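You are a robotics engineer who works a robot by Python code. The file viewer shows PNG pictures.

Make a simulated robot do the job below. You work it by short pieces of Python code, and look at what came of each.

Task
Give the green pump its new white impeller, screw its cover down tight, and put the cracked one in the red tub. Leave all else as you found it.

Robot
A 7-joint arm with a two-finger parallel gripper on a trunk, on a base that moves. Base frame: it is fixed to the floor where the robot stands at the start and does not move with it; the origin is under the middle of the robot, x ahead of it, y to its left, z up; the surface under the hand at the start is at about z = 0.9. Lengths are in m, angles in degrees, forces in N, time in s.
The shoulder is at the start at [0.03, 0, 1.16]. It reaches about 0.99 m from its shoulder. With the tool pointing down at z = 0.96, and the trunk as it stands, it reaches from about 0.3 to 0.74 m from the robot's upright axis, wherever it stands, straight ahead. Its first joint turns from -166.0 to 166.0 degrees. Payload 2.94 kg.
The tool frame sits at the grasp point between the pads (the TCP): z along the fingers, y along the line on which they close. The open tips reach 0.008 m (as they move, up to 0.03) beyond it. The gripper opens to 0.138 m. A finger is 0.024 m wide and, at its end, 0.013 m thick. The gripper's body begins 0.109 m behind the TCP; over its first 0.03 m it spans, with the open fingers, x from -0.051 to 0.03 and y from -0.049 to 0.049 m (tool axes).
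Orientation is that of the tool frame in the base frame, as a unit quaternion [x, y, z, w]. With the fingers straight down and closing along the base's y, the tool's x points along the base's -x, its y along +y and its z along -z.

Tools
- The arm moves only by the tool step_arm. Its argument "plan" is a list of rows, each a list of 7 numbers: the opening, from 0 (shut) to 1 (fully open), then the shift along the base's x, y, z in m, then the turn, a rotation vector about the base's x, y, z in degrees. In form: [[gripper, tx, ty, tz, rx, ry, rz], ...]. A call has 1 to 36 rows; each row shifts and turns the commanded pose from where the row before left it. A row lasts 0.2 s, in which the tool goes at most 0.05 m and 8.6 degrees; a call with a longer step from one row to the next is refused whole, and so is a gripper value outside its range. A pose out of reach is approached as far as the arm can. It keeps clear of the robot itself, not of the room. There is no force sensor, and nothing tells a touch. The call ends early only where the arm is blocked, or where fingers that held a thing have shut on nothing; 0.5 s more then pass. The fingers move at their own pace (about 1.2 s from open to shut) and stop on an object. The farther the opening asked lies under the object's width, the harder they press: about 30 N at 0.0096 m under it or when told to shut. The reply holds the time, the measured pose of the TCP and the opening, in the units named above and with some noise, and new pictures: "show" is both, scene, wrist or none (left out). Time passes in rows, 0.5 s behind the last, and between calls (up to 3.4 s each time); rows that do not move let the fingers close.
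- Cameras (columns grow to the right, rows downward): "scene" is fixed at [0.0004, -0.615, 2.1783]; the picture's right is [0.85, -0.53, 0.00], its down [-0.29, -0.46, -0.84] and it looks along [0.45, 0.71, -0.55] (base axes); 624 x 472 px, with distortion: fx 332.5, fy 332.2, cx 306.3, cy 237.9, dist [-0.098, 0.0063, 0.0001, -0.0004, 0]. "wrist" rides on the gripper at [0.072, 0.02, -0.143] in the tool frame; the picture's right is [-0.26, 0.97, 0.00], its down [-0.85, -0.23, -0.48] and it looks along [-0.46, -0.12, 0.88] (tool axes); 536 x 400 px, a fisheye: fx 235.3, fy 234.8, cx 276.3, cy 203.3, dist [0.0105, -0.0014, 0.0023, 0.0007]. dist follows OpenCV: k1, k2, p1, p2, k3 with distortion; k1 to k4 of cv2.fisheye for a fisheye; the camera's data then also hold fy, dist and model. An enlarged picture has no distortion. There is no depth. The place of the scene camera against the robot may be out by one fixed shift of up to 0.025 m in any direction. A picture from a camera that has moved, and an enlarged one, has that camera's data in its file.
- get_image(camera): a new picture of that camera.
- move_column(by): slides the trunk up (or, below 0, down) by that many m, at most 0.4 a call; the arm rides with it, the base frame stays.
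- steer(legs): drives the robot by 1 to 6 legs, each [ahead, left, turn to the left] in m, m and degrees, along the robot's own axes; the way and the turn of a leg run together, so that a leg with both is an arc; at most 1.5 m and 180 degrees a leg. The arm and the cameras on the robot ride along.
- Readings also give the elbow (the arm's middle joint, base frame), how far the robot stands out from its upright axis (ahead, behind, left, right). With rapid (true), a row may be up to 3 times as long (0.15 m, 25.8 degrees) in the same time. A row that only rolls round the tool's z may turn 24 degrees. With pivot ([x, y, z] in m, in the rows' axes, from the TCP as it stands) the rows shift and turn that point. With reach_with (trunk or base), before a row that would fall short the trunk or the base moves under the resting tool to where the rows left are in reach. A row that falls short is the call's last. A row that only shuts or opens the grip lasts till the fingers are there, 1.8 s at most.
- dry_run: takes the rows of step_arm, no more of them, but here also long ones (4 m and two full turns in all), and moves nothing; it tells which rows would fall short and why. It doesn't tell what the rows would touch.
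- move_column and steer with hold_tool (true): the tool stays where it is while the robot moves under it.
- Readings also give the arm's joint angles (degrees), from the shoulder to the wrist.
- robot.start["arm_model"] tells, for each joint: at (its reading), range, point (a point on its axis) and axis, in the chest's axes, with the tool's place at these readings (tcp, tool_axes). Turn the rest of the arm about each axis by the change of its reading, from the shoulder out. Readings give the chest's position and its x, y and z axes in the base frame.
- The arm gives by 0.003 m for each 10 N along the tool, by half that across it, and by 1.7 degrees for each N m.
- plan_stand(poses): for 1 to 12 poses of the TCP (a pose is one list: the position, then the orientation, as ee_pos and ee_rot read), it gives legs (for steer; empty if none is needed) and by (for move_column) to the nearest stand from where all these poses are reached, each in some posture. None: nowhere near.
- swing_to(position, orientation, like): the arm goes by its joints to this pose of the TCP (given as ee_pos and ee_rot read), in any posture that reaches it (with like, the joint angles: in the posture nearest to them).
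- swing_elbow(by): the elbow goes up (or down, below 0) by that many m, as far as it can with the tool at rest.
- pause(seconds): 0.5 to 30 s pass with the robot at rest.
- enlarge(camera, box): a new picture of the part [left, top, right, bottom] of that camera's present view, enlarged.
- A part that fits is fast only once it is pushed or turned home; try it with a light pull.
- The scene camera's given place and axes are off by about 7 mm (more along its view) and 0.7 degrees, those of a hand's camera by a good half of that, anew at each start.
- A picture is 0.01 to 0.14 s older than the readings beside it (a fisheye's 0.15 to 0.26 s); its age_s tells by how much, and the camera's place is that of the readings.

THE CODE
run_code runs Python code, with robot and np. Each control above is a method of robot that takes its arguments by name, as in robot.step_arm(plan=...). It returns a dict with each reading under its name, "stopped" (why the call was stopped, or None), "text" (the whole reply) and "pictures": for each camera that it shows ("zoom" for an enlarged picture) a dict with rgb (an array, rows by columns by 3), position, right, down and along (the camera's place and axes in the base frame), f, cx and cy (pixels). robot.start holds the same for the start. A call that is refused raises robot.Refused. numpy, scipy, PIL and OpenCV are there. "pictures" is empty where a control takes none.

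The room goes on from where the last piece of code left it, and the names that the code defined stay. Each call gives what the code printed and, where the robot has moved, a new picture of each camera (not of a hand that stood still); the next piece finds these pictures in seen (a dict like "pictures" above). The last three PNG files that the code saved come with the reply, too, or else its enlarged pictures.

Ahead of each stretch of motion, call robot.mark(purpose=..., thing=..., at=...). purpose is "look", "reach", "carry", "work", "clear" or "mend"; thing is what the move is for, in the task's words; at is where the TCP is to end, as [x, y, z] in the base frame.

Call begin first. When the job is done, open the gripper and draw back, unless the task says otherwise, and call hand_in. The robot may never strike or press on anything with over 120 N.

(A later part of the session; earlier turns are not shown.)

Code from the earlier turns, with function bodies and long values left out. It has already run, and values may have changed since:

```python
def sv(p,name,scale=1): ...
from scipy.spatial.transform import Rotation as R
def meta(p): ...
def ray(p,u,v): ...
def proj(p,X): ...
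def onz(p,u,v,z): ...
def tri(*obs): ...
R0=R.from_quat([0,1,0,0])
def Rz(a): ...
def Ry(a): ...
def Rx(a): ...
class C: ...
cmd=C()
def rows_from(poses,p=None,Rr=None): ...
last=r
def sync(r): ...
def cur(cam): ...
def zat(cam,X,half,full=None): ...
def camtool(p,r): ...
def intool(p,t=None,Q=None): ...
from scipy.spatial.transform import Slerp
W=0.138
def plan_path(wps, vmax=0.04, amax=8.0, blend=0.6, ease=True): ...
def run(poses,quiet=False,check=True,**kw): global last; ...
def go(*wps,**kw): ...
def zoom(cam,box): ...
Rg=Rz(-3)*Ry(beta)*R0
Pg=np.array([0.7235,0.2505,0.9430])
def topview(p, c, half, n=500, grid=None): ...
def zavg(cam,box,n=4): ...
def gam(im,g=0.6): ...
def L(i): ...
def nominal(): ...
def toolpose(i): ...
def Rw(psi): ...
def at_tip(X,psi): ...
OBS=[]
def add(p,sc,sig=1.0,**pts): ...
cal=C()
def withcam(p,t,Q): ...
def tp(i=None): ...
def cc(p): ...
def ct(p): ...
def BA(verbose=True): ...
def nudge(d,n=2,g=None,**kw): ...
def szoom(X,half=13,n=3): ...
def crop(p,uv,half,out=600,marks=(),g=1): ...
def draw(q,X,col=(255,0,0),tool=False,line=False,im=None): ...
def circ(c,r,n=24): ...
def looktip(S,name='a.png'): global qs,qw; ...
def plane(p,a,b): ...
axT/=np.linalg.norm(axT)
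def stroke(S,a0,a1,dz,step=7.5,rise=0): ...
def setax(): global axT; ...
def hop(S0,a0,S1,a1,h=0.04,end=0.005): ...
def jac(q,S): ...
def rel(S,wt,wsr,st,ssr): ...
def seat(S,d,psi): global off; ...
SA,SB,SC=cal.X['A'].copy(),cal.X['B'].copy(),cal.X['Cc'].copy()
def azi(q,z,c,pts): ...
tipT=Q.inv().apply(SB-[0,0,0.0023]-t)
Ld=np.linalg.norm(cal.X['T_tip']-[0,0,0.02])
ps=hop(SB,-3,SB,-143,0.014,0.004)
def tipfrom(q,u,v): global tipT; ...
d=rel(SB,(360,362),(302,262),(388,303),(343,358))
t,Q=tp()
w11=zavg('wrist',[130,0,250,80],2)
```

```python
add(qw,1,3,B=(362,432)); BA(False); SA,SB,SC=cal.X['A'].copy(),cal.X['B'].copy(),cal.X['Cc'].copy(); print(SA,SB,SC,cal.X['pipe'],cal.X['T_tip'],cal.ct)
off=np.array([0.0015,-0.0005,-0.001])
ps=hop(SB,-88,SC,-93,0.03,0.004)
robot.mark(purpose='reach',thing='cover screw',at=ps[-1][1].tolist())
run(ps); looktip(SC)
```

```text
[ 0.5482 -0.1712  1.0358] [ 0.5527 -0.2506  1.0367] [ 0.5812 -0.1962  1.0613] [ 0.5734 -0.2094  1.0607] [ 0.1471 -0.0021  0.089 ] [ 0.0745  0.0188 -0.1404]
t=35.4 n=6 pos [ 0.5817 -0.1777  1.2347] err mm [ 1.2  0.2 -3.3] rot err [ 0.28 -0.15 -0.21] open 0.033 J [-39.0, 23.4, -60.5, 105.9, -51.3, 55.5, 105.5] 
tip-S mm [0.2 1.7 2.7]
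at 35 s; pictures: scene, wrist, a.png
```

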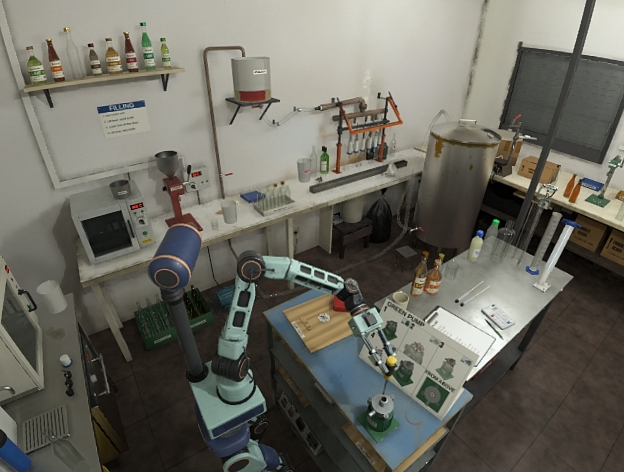

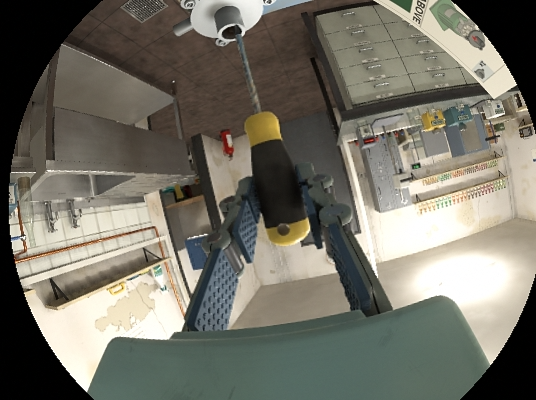

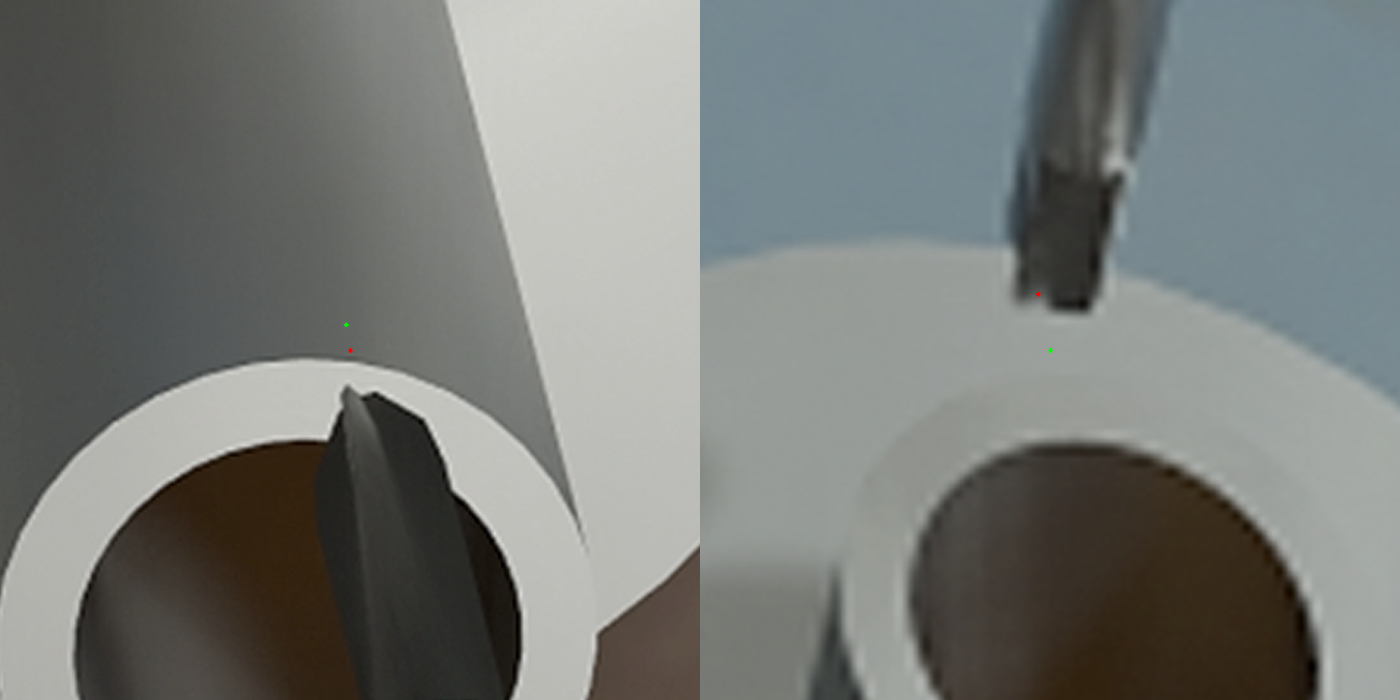

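```python
OBS[:]=[(('A',)+o[1:]) if (o[0]=='Cc' and o[1] is w11) else o for o in OBS]
cal.X['Cc']=np.array([0.6195,-0.2071,1.0361])
BA(False); SA,SB,SC=cal.X['A'].copy(),cal.X['B'].copy(),cal.X['Cc'].copy(); print(SA,SB,SC,cal.X['pipe'],cal.X['T_tip'],cal.ct)
assert np.linalg.norm(SC-[0.6195,-0.2071,1.0361])<0.002
Ld=np.linalg.norm(cal.X['T_tip']-[0,0,0.02])
tipfrom(qw,362,397)
off=np.array([0.0012,0.0,-0.0025])
ps=plan_path([at_tip(SC-off+[-0.006,0.003,0.026],-93)+(0.03,),at_tip(SC-off+[0,0,0.004],-93)+(0.015,)])
robot.mark(purpose='reach',thing='cover screw',at=ps[-1][1].tolist())
run(ps); looktip(SC)
```

```text
[ 0.5482 -0.1714  1.0355] [ 0.5525 -0.2506  1.0365] [ 0.6195 -0.2074  1.0357] [ 0.5733 -0.2096  1.0603] [ 0.1474 -0.0023  0.0895] [ 0.074   0.0187 -0.1403]
tipT [ 0.1443 -0.0026  0.0957]
t=36.6 n=4 pos [ 0.6192 -0.1897  1.2145] err mm [ 0.1  0.  -0. ] rot err [ 0.07 -0.13 -0.13] open 0.033 J [-31.1, 30.6, -55.9, 99.5, -45.6, 52.5, 102.7] 
tip-S mm [-0.5  0.2  6.4]
at 37 s; pictures: scene, wrist, a.png
```

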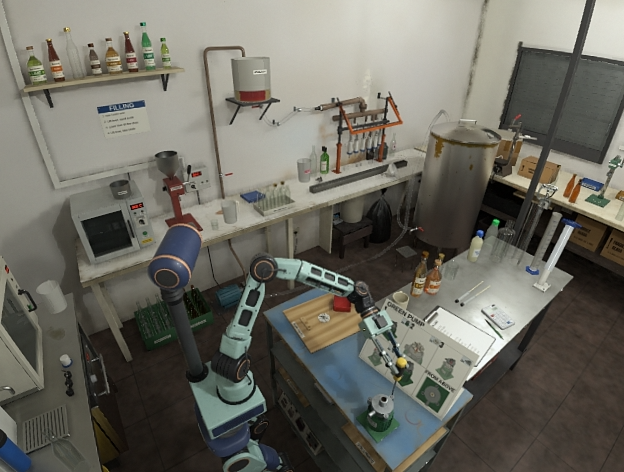

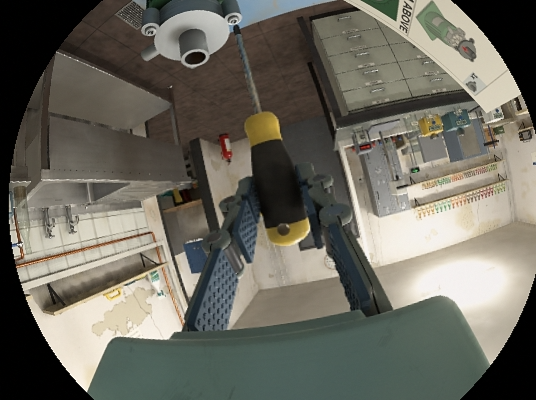

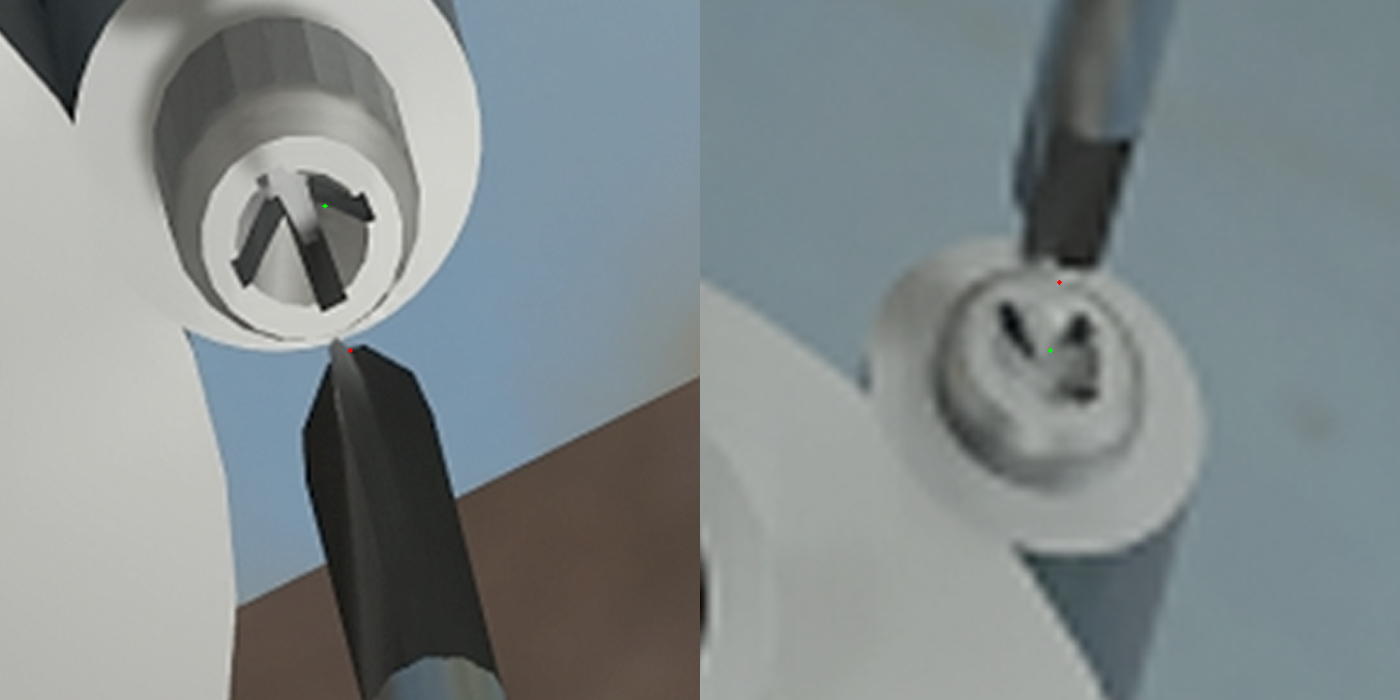

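```python
add(qw,1,2,Cc=(302,240))
w15=zavg('wrist',[130,0,250,80],2); sv(w15,'b.png',2)
d=rel(SC,(349,348),(302,240),(361,270),(345,355))
def stroke(S,a0,a1,dz,step=5,inw=0.0012):
    n=int(np.ceil(abs(a1-a0)/step)); A=[a0+(a1-a0)*(i+1)/n for i in range(n)]
    return [at_tip(S-off+[0,0,dz]-Rz(a).apply([inw,0,0]),a) for a in A]
run(seat(SC,d,-93)+stroke(SC,-93,-58,-0.006,5)); looktip(SC)
```

```text
tip-S [0.93 0.85 5.98] res [-0.1 -0.   0.3 -0.1]
off [ 0.0021  0.0008 -0.0005]
t=39.2 n=10 pos [ 0.6098 -0.1925  1.2034] err mm [ 2.6 -0.2  0.9] rot err [-0.34 -0.32 -0.02] open 0.033 J [-49.6, 8.7, -76.0, 125.9, -99.0, 23.1, 124.2] 
tip-S mm [ 1.1 -1.4 -3.9]
at 39 s; pictures: scene, wrist, b.png, a.png
```

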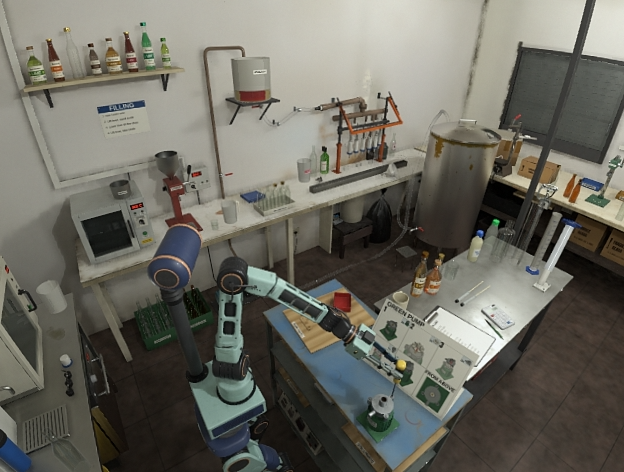

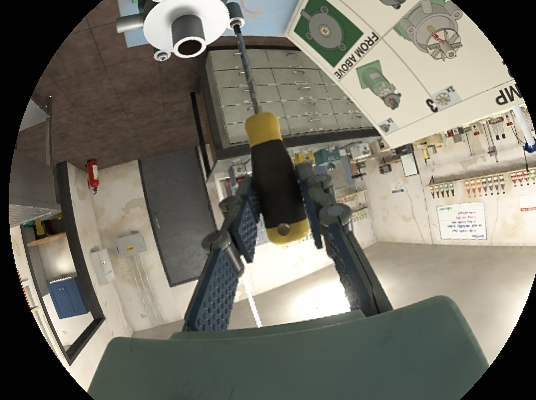

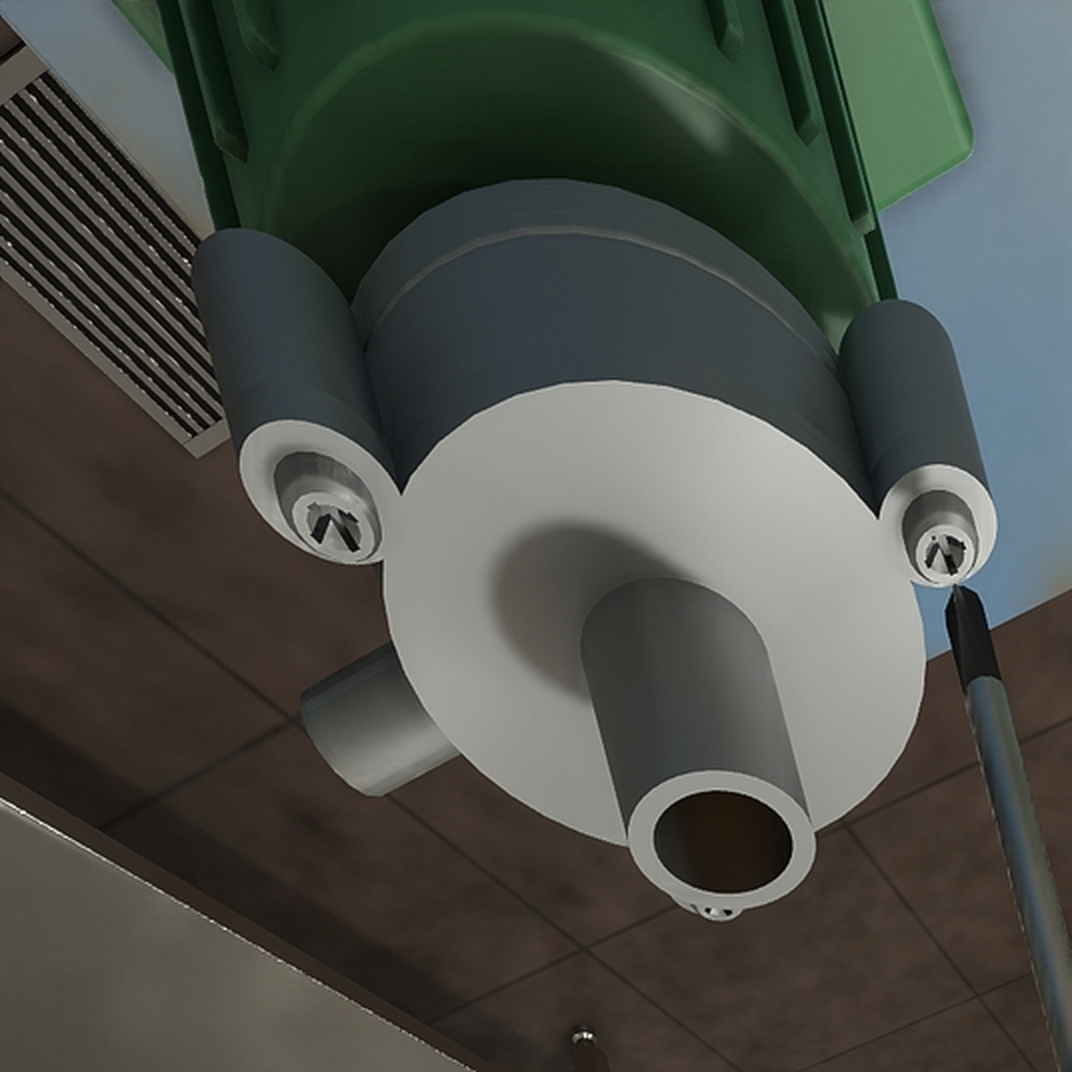

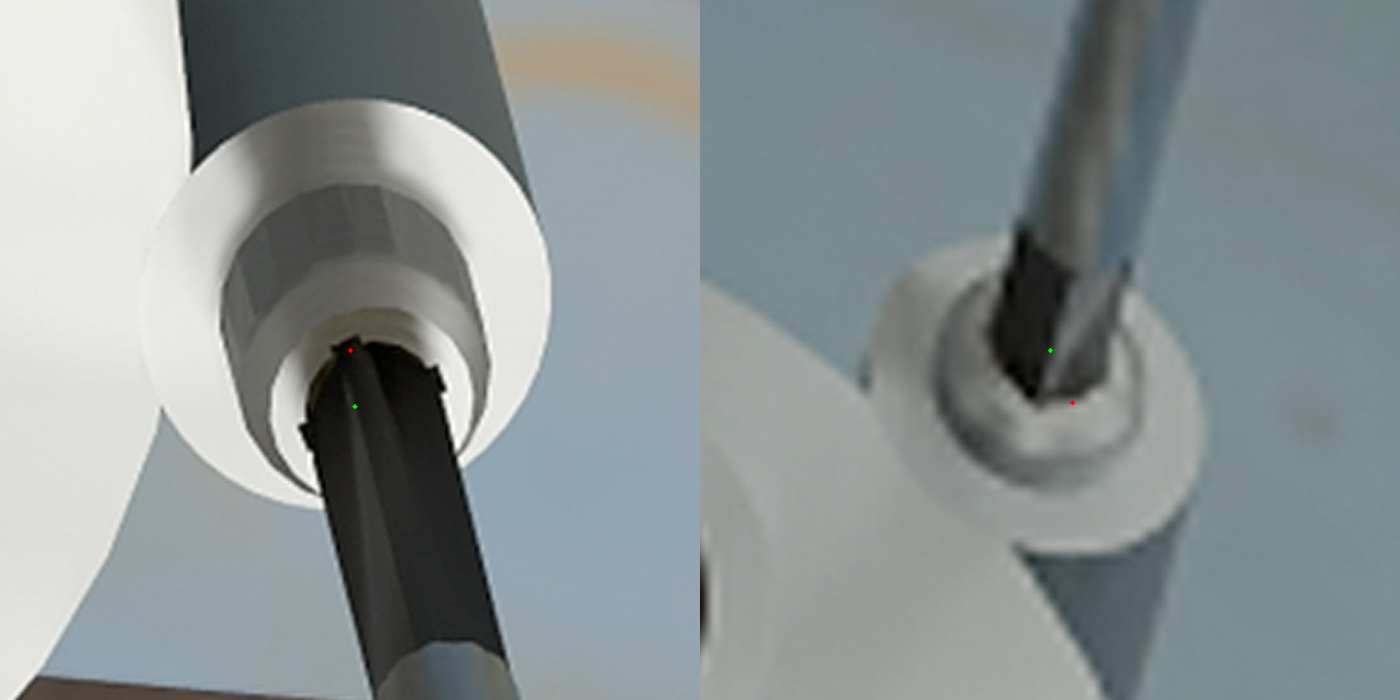

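```python
add(qw,1,3,Cc=(372,408)); add(w15,2,1,pipe=(722,840),A=(334,526))
run(stroke(SC,-58,-13,-0.0065,3.5)); looktip(SC)
w17=zavg('wrist',[170,0,290,80],2); sv(w17,'b.png',2)
```

```text
t=42.3 n=13 pos [ 0.6005 -0.2035  1.2036] err mm [1.6 0.7 1.6] rot err [-0.01 -0.41 -0.09] open 0.033 J [-50.8, -34.5, -87.4, 123.9, -148.3, -3.8, 108.5] 
tip-S mm [-0.9  0.4 -3.6]
at 42 s; pictures: scene, wrist, a.png, b.png
```

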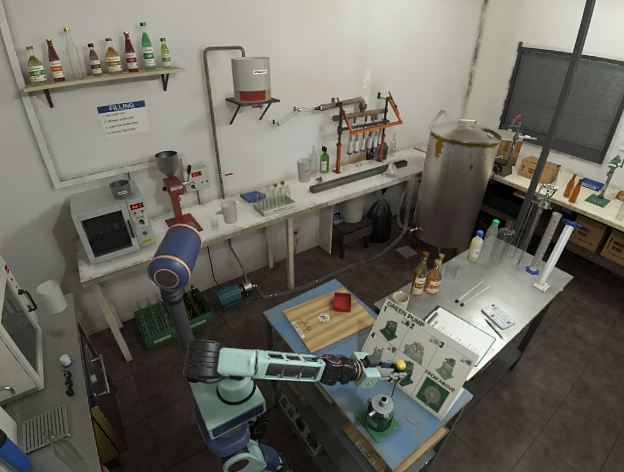

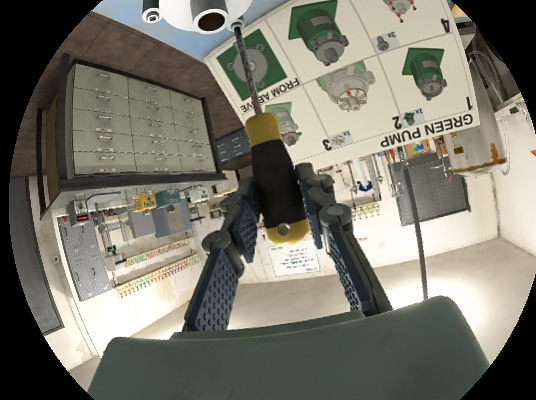

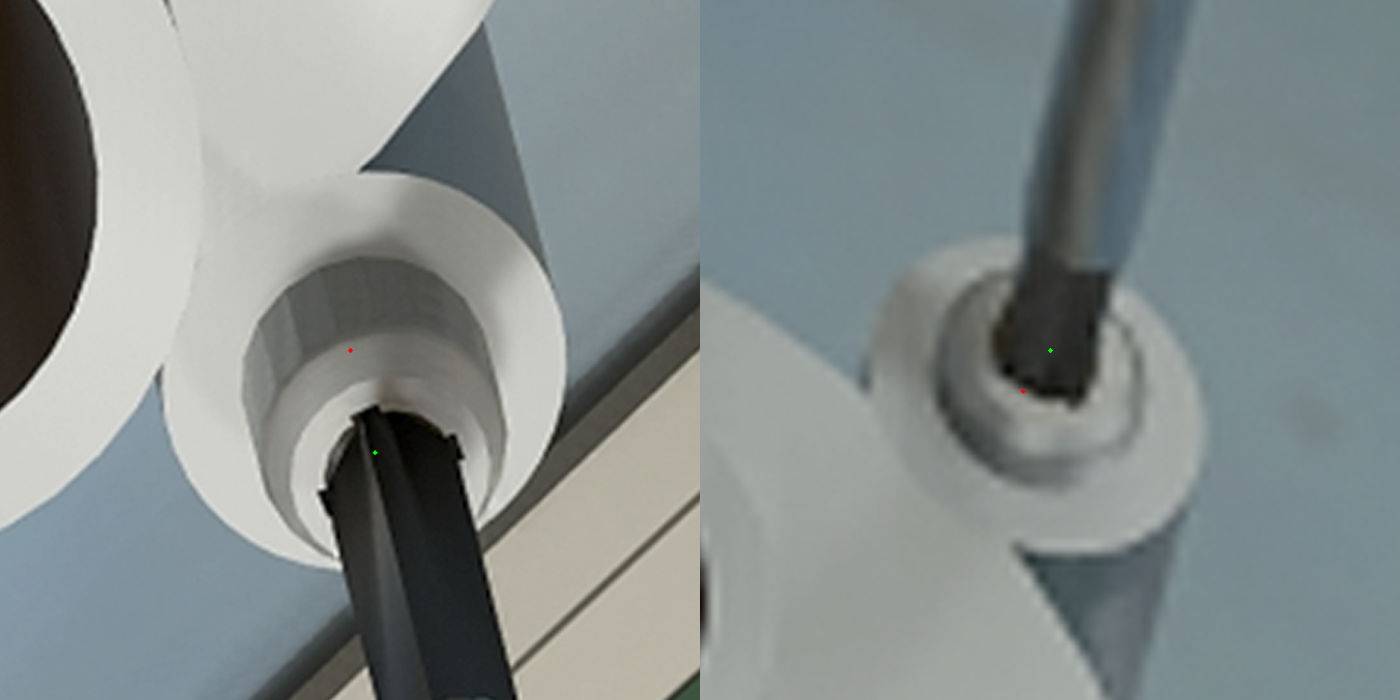

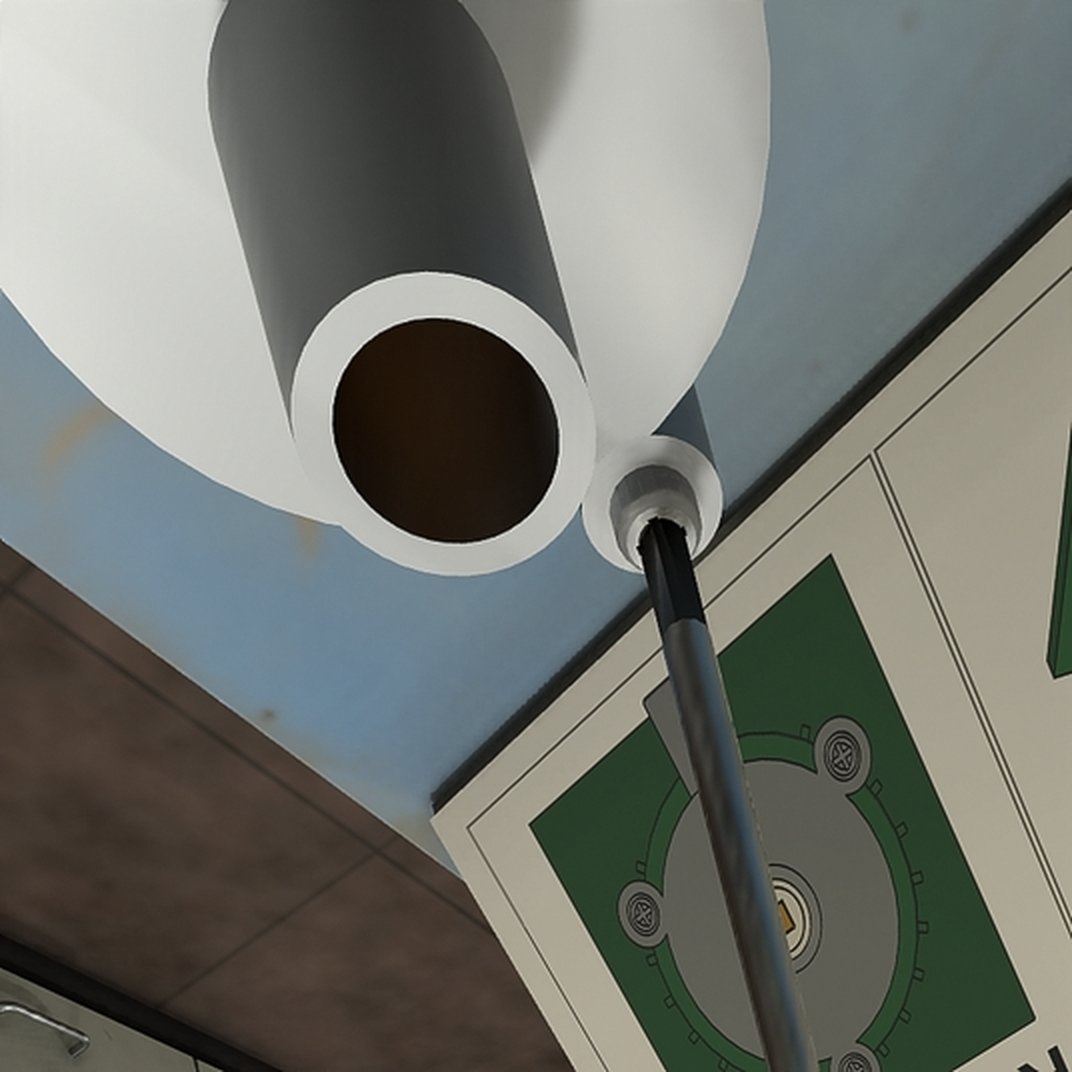

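```python
add(qw,1,3,Cc=(392,475)); add(w17,2,1.2,pipe=(446,431))
BA(False); SA,SB,SC=cal.X['A'].copy(),cal.X['B'].copy(),cal.X['Cc'].copy(); print(SA,SB,SC,cal.X['pipe'],cal.X['T_tip'],cal.ct,cal.X['l1'])
t,Q=tp(); tipT=Q.inv().apply(SC-[0,0,0.003]-t); setax(); ang=np.degrees(np.arctan2(axT[2],axT[0])); print(tipT,ang)
Rp=Rz(-3)*Ry(ang-3.0)*R0
Hc=Pg+Rg.apply([0,0,0.02]); Pp=Hc-Rp.apply([0,0,0.02])+[0,0,0.001]; print(Pp)
w1_=at_tip(SC+[0,0.08,0.06],-70); sl=Slerp([0,1],R.concatenate([w1_[2],Rp]))
ps=plan_path([at_tip(SC-off+[0,0,0.014],-13)+(0.014,),at_tip(SC+[0.005,0.01,0.035],-28),w1_,(0,[0.63,0.08,1.22],sl(0.35)),(0,[0.69,0.22,1.10],sl(0.78)),(0,Pp+[0,0,0.045],Rp),(0,Pp+[0,0,0.008],Rp,0.02)])
for g,p,Q in ps: print(p,p+Q.apply(tipT))
robot.mark(purpose='carry',thing='screwdriver',at=Pp.tolist())
run(ps)
t,Q=tp(); print(t+Q.apply(tipT),t+Q.apply([0,0,0.02]))
sv(szoom([0.66,0.26,0.93],35,1),'a.png',1.5)
w18=zoom('wrist',[170,0,420,180]); sv(w18,'b.png',2)
```

```text
[ 0.5482 -0.1713  1.0357] [ 0.5525 -0.2504  1.0367] [ 0.6192 -0.2072  1.0364] [ 0.5733 -0.2095  1.0605] [ 0.1474 -0.0023  0.0893] [ 0.0741  0.0187 -0.1404] [0.5399 0.2877 0.9089]
[ 0.1424 -0.0023  0.0958] 28.025722233055138
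[0.7245 0.2504 0.9436]
[ 0.5993 -0.2041  1.2086] [ 0.6172 -0.2079  1.0379]
[ 0.6006 -0.2025  1.2202] [ 0.618  -0.2068  1.0494]
[ 0.6041 -0.1966  1.2314] [ 0.6207 -0.2026  1.0607]
[ 0.6076 -0.1874  1.2407] [ 0.6233 -0.1955  1.0699]
[ 0.6093 -0.1744  1.2467] [ 0.6237 -0.1846  1.0759]
[ 0.6102 -0.16    1.2514] [ 0.6231 -0.1721  1.0806]
[ 0.611  -0.1456  1.256 ] [ 0.6222 -0.1593  1.0852]
[ 0.6119 -0.131   1.2606] [ 0.621  -0.1461  1.0898]
[ 0.6129 -0.1144  1.2639] [ 0.6189 -0.1295  1.093 ]
[ 0.6151 -0.0873  1.2609] [ 0.6122 -0.0966  1.0895]
[ 0.6183 -0.051   1.2524] [ 0.6012 -0.0505  1.0816]
[ 0.6217 -0.0135  1.2431] [ 0.5891 -0.0037  1.0749]
[0.625  0.024  1.2338] [0.5768 0.0419 1.0701]
[0.6289 0.0605 1.2237] [0.5649 0.0853 1.0664]
[0.6357 0.0911 1.2088] [0.5558 0.1213 1.0599]
[0.6454 0.1159 1.1892] [0.5498 0.15   1.0507]
[0.6556 0.1398 1.1688] [0.5451 0.1759 1.0425]
[0.6658 0.1636 1.1484] [0.5415 0.1999 1.0356]
[0.676  0.1874 1.1279] [0.5394 0.222  1.0299]
[0.6863 0.2098 1.1059] [0.5389 0.2408 1.0235]
[0.6971 0.2255 1.0765] [0.5409 0.2513 1.0102]
[0.7081 0.236  1.0414] [0.5451 0.2551 0.9912]
[0.7183 0.245  1.0069] [0.5507 0.2566 0.9715]
[0.7237 0.2498 0.9795] [0.5544 0.257  0.9519]
[0.7245 0.2504 0.961 ] [0.555  0.257  0.9344]
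[0.7245 0.2504 0.9516] [0.555 0.257 0.925]
t=47.9 n=26 pos [0.7256 0.2501 0.9495] err mm [ 1.1 -0.3 -2.1] rot err [-0.36  0.05 -0.21] open 0.033 J [-8.7, 66.7, 0.5, 41.2, 4.5, 96.6, 11.7] 
[0.5558 0.2579 0.9236] [0.7169 0.2512 0.932 ]
at 48 s; pictures: scene, wrist, a.png, b.png
```

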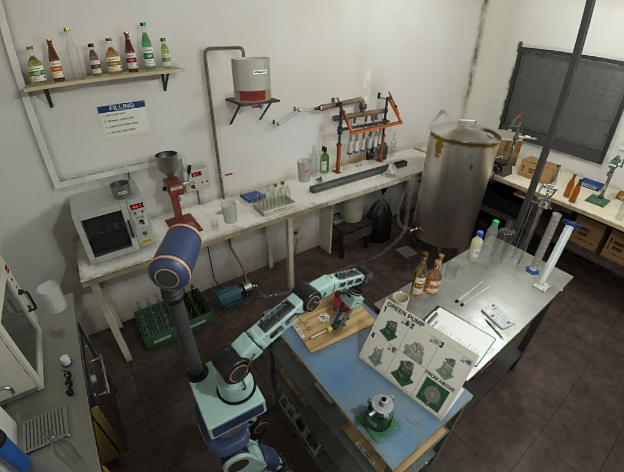

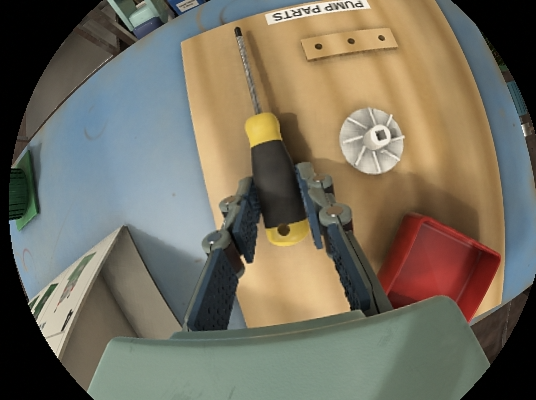

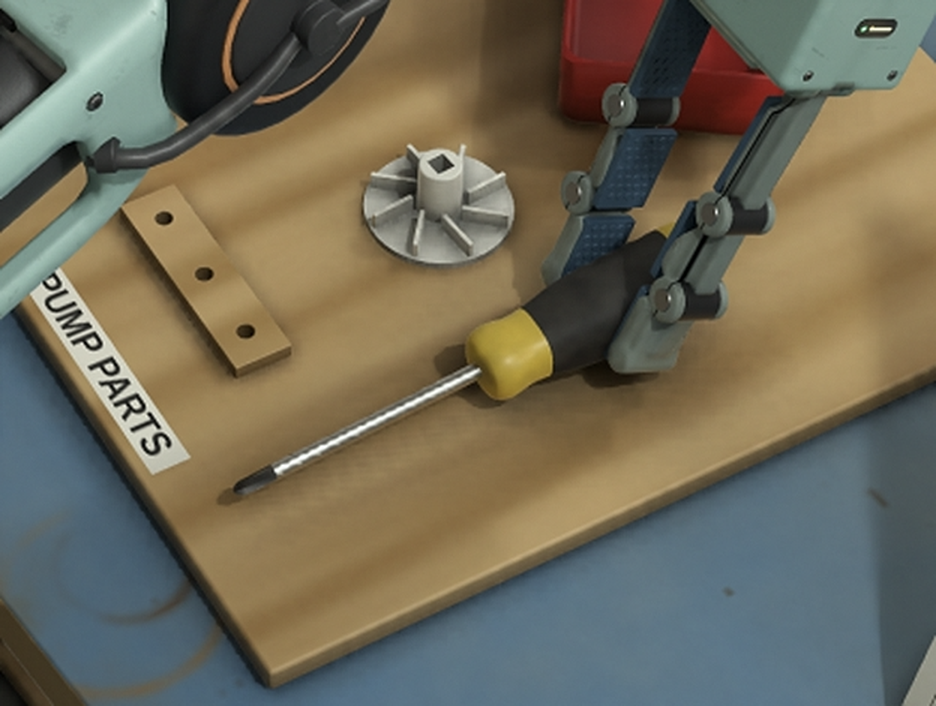

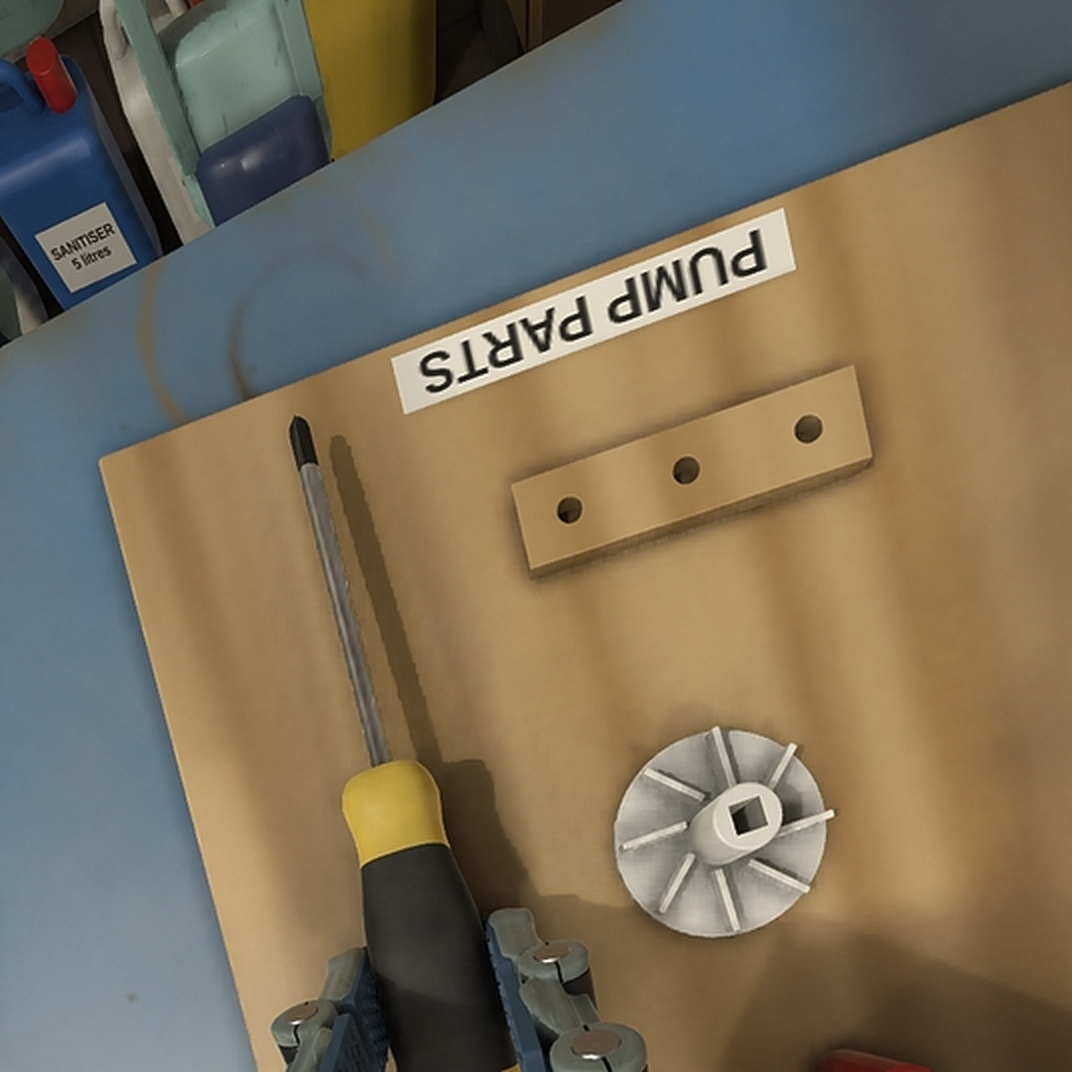

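```python
add(w18,2,0.7,h1=(569,510),h2=(686,470),h3=(808,428.5),c1=(99,460),l1=(391,358),l2=(784,208),l3=(795,269),l4=(405,414),hub=(748,816))
p1=cmd.p-[0,0,0.0078]
run([(0,p1+[0,0,0.002],Rp),(0,p1,Rp),(0,p1,Rp),(0.055/W,p1,Rp)])
def Rv(yaw): return Rz(yaw)*R0
ZC=1.0325   # cover top
REACH=0.030
tg=np.r_[SA[:2],ZC+REACH+0.016]
robot.mark(purpose='reach',thing='cover screw',at=np.r_[SA[:2],ZC+REACH].tolist())
ps=plan_path([(0.055/W,p1-Rp.apply([0,0,0.04]),Rp,0.03),(0.05/W,[0.70,0.22,1.08],Rz(-30)*Ry(12)*R0),(0.03/W,[0.61,0.09,1.15],Rv(-95)),(0.02/W,tg+[0.005,0.03,0.045],Rv(-180)),(0.02/W,tg,Rv(-200),0.025)],amax=8.4)
print(len(ps)); run(ps); print(last['text'])
w20=zavg('wrist',[190,90,380,280],2); sv(w20,'a.png',2)
sv(szoom(SA+[0.02,-0.02,0.02],25,2),'b.png',1.5)
```

```text
t=48.9 n=4 pos [0.7254 0.2504 0.9424] err mm [ 0.9 -0.  -1.4] rot err [-0.36  0.05 -0.21] open 0.055 J [-8.7, 67.0, 0.5, 41.6, 4.4, 95.9, 11.6] 
27
t=54.8 n=27 pos [ 0.548  -0.1724  1.0782] err mm [-0.2 -1.1 -0.3] rot err [ 0.15  0.21 -0.39] open 0.0212 J [6.6, 28.7, -43.5, 94.0, 21.1, 66.1, 144.9] 
time: 54.8
ee_pos: [0.548, -0.1724, 1.0782]
ee_rot: [0.984, -0.177, -0.002, -0.001]
opening: 0.0212
joint angles: [6.6, 28.7, -43.5, 94.0, 21.1, 66.1, 144.9]
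elbow: [0.3519, 0.0933, 1.4651]
joints allow a turn about the tool's z of: [60.0, -340.0]
trunk travel left (down, up): [-0.38, 0.073]
robot x, y, heading: [0.1325, 0.1416, -0.1]
stands out: [0.504, 0.283, 0.283, 0.378]
chest position: [0.1303, 0.1412, 1.1598]
chest axes: [[1.0, -0.0033, -0.0001], [0.0033, 1.0, -0.0001], [0.0001, 0.0001, 1.0]]
at 55 s; pictures: scene, wrist, a.png, b.png
```

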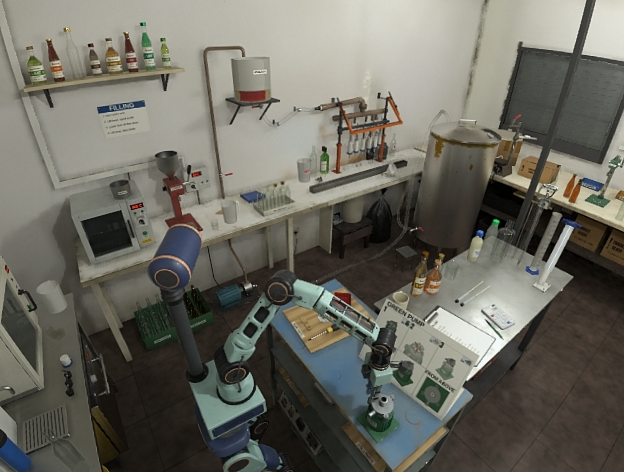

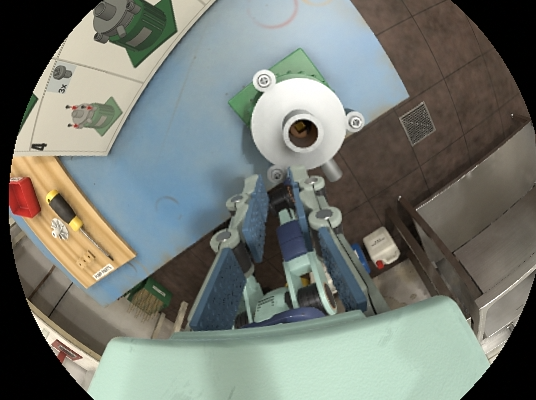

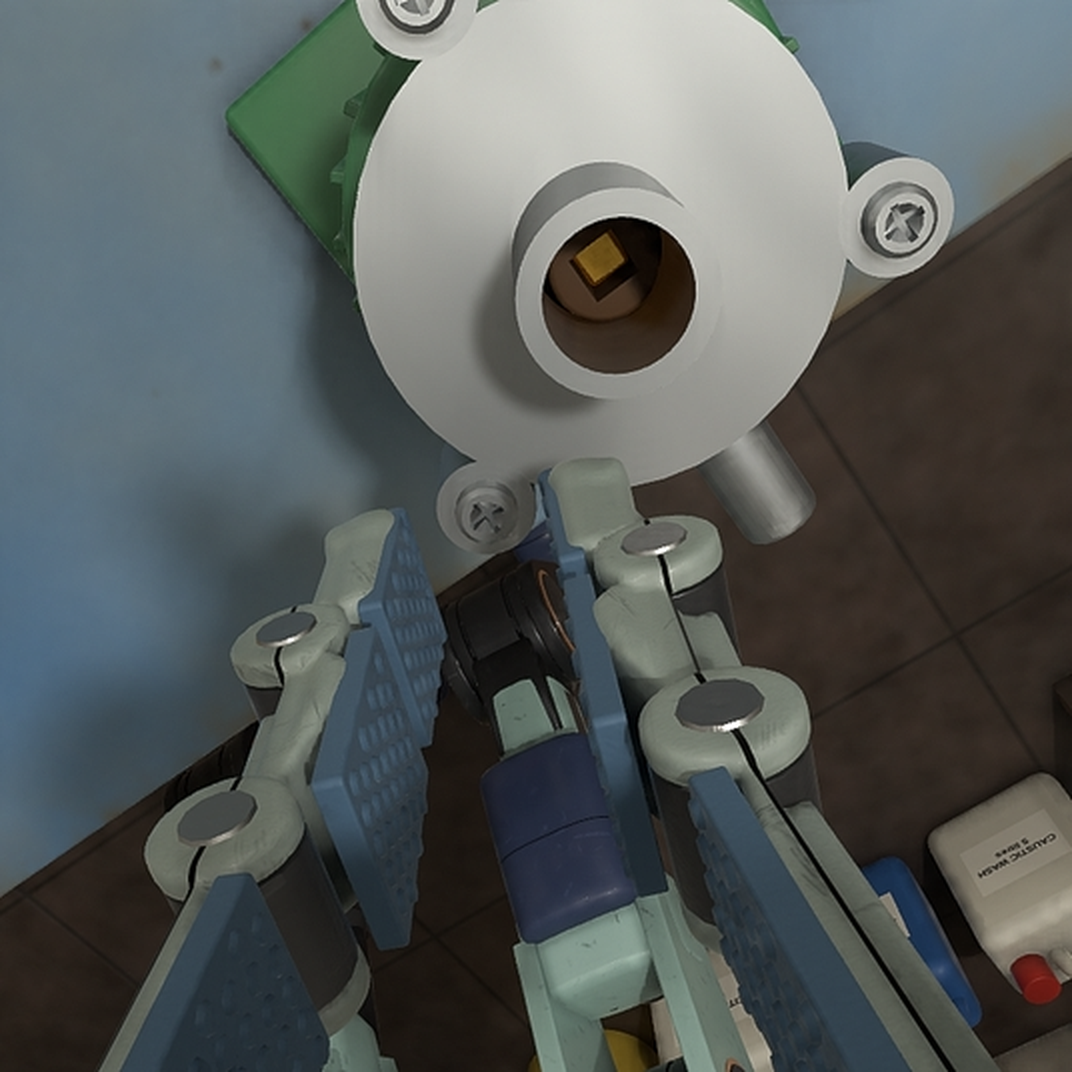

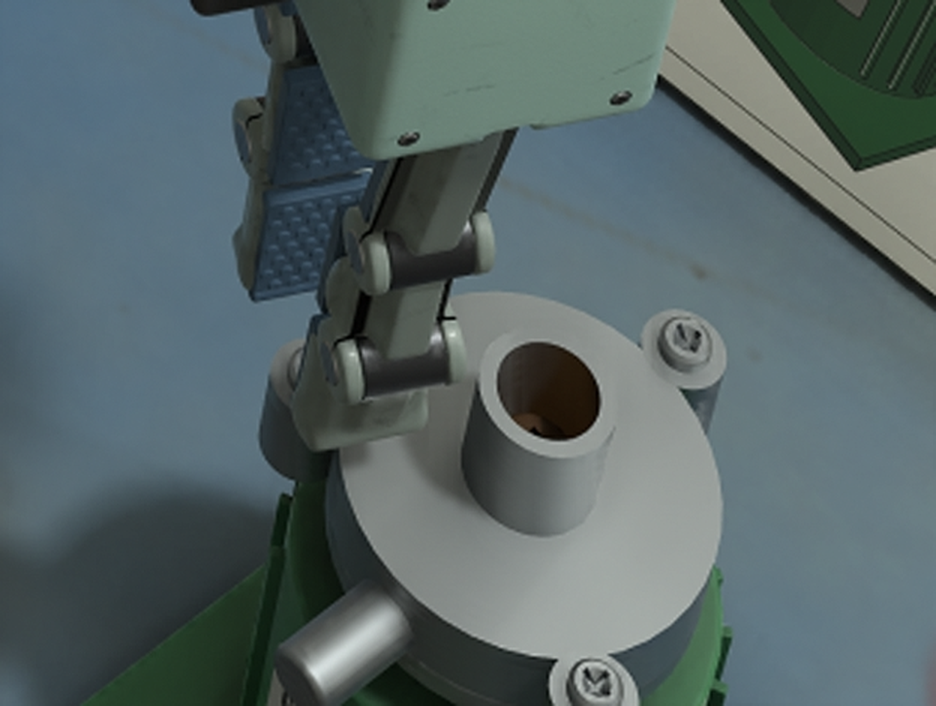

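```python
w20p=zavg('wrist',[240,60,372,192],3); sv(w20p,'a.png',2)
w20f=zavg('wrist',[250,158,306,214],3); sv(gam(w20f,0.8),'b.png',2)
s20=szoom(SA+[0.0,-0.0,0.015],14,4); sv(gam(s20,0.8),'c.png',2); print(s20['f'],w20f['f'])
```

```text
4267.1 1999.5
at 55 s; pictures: a.png, b.png, c.png
```

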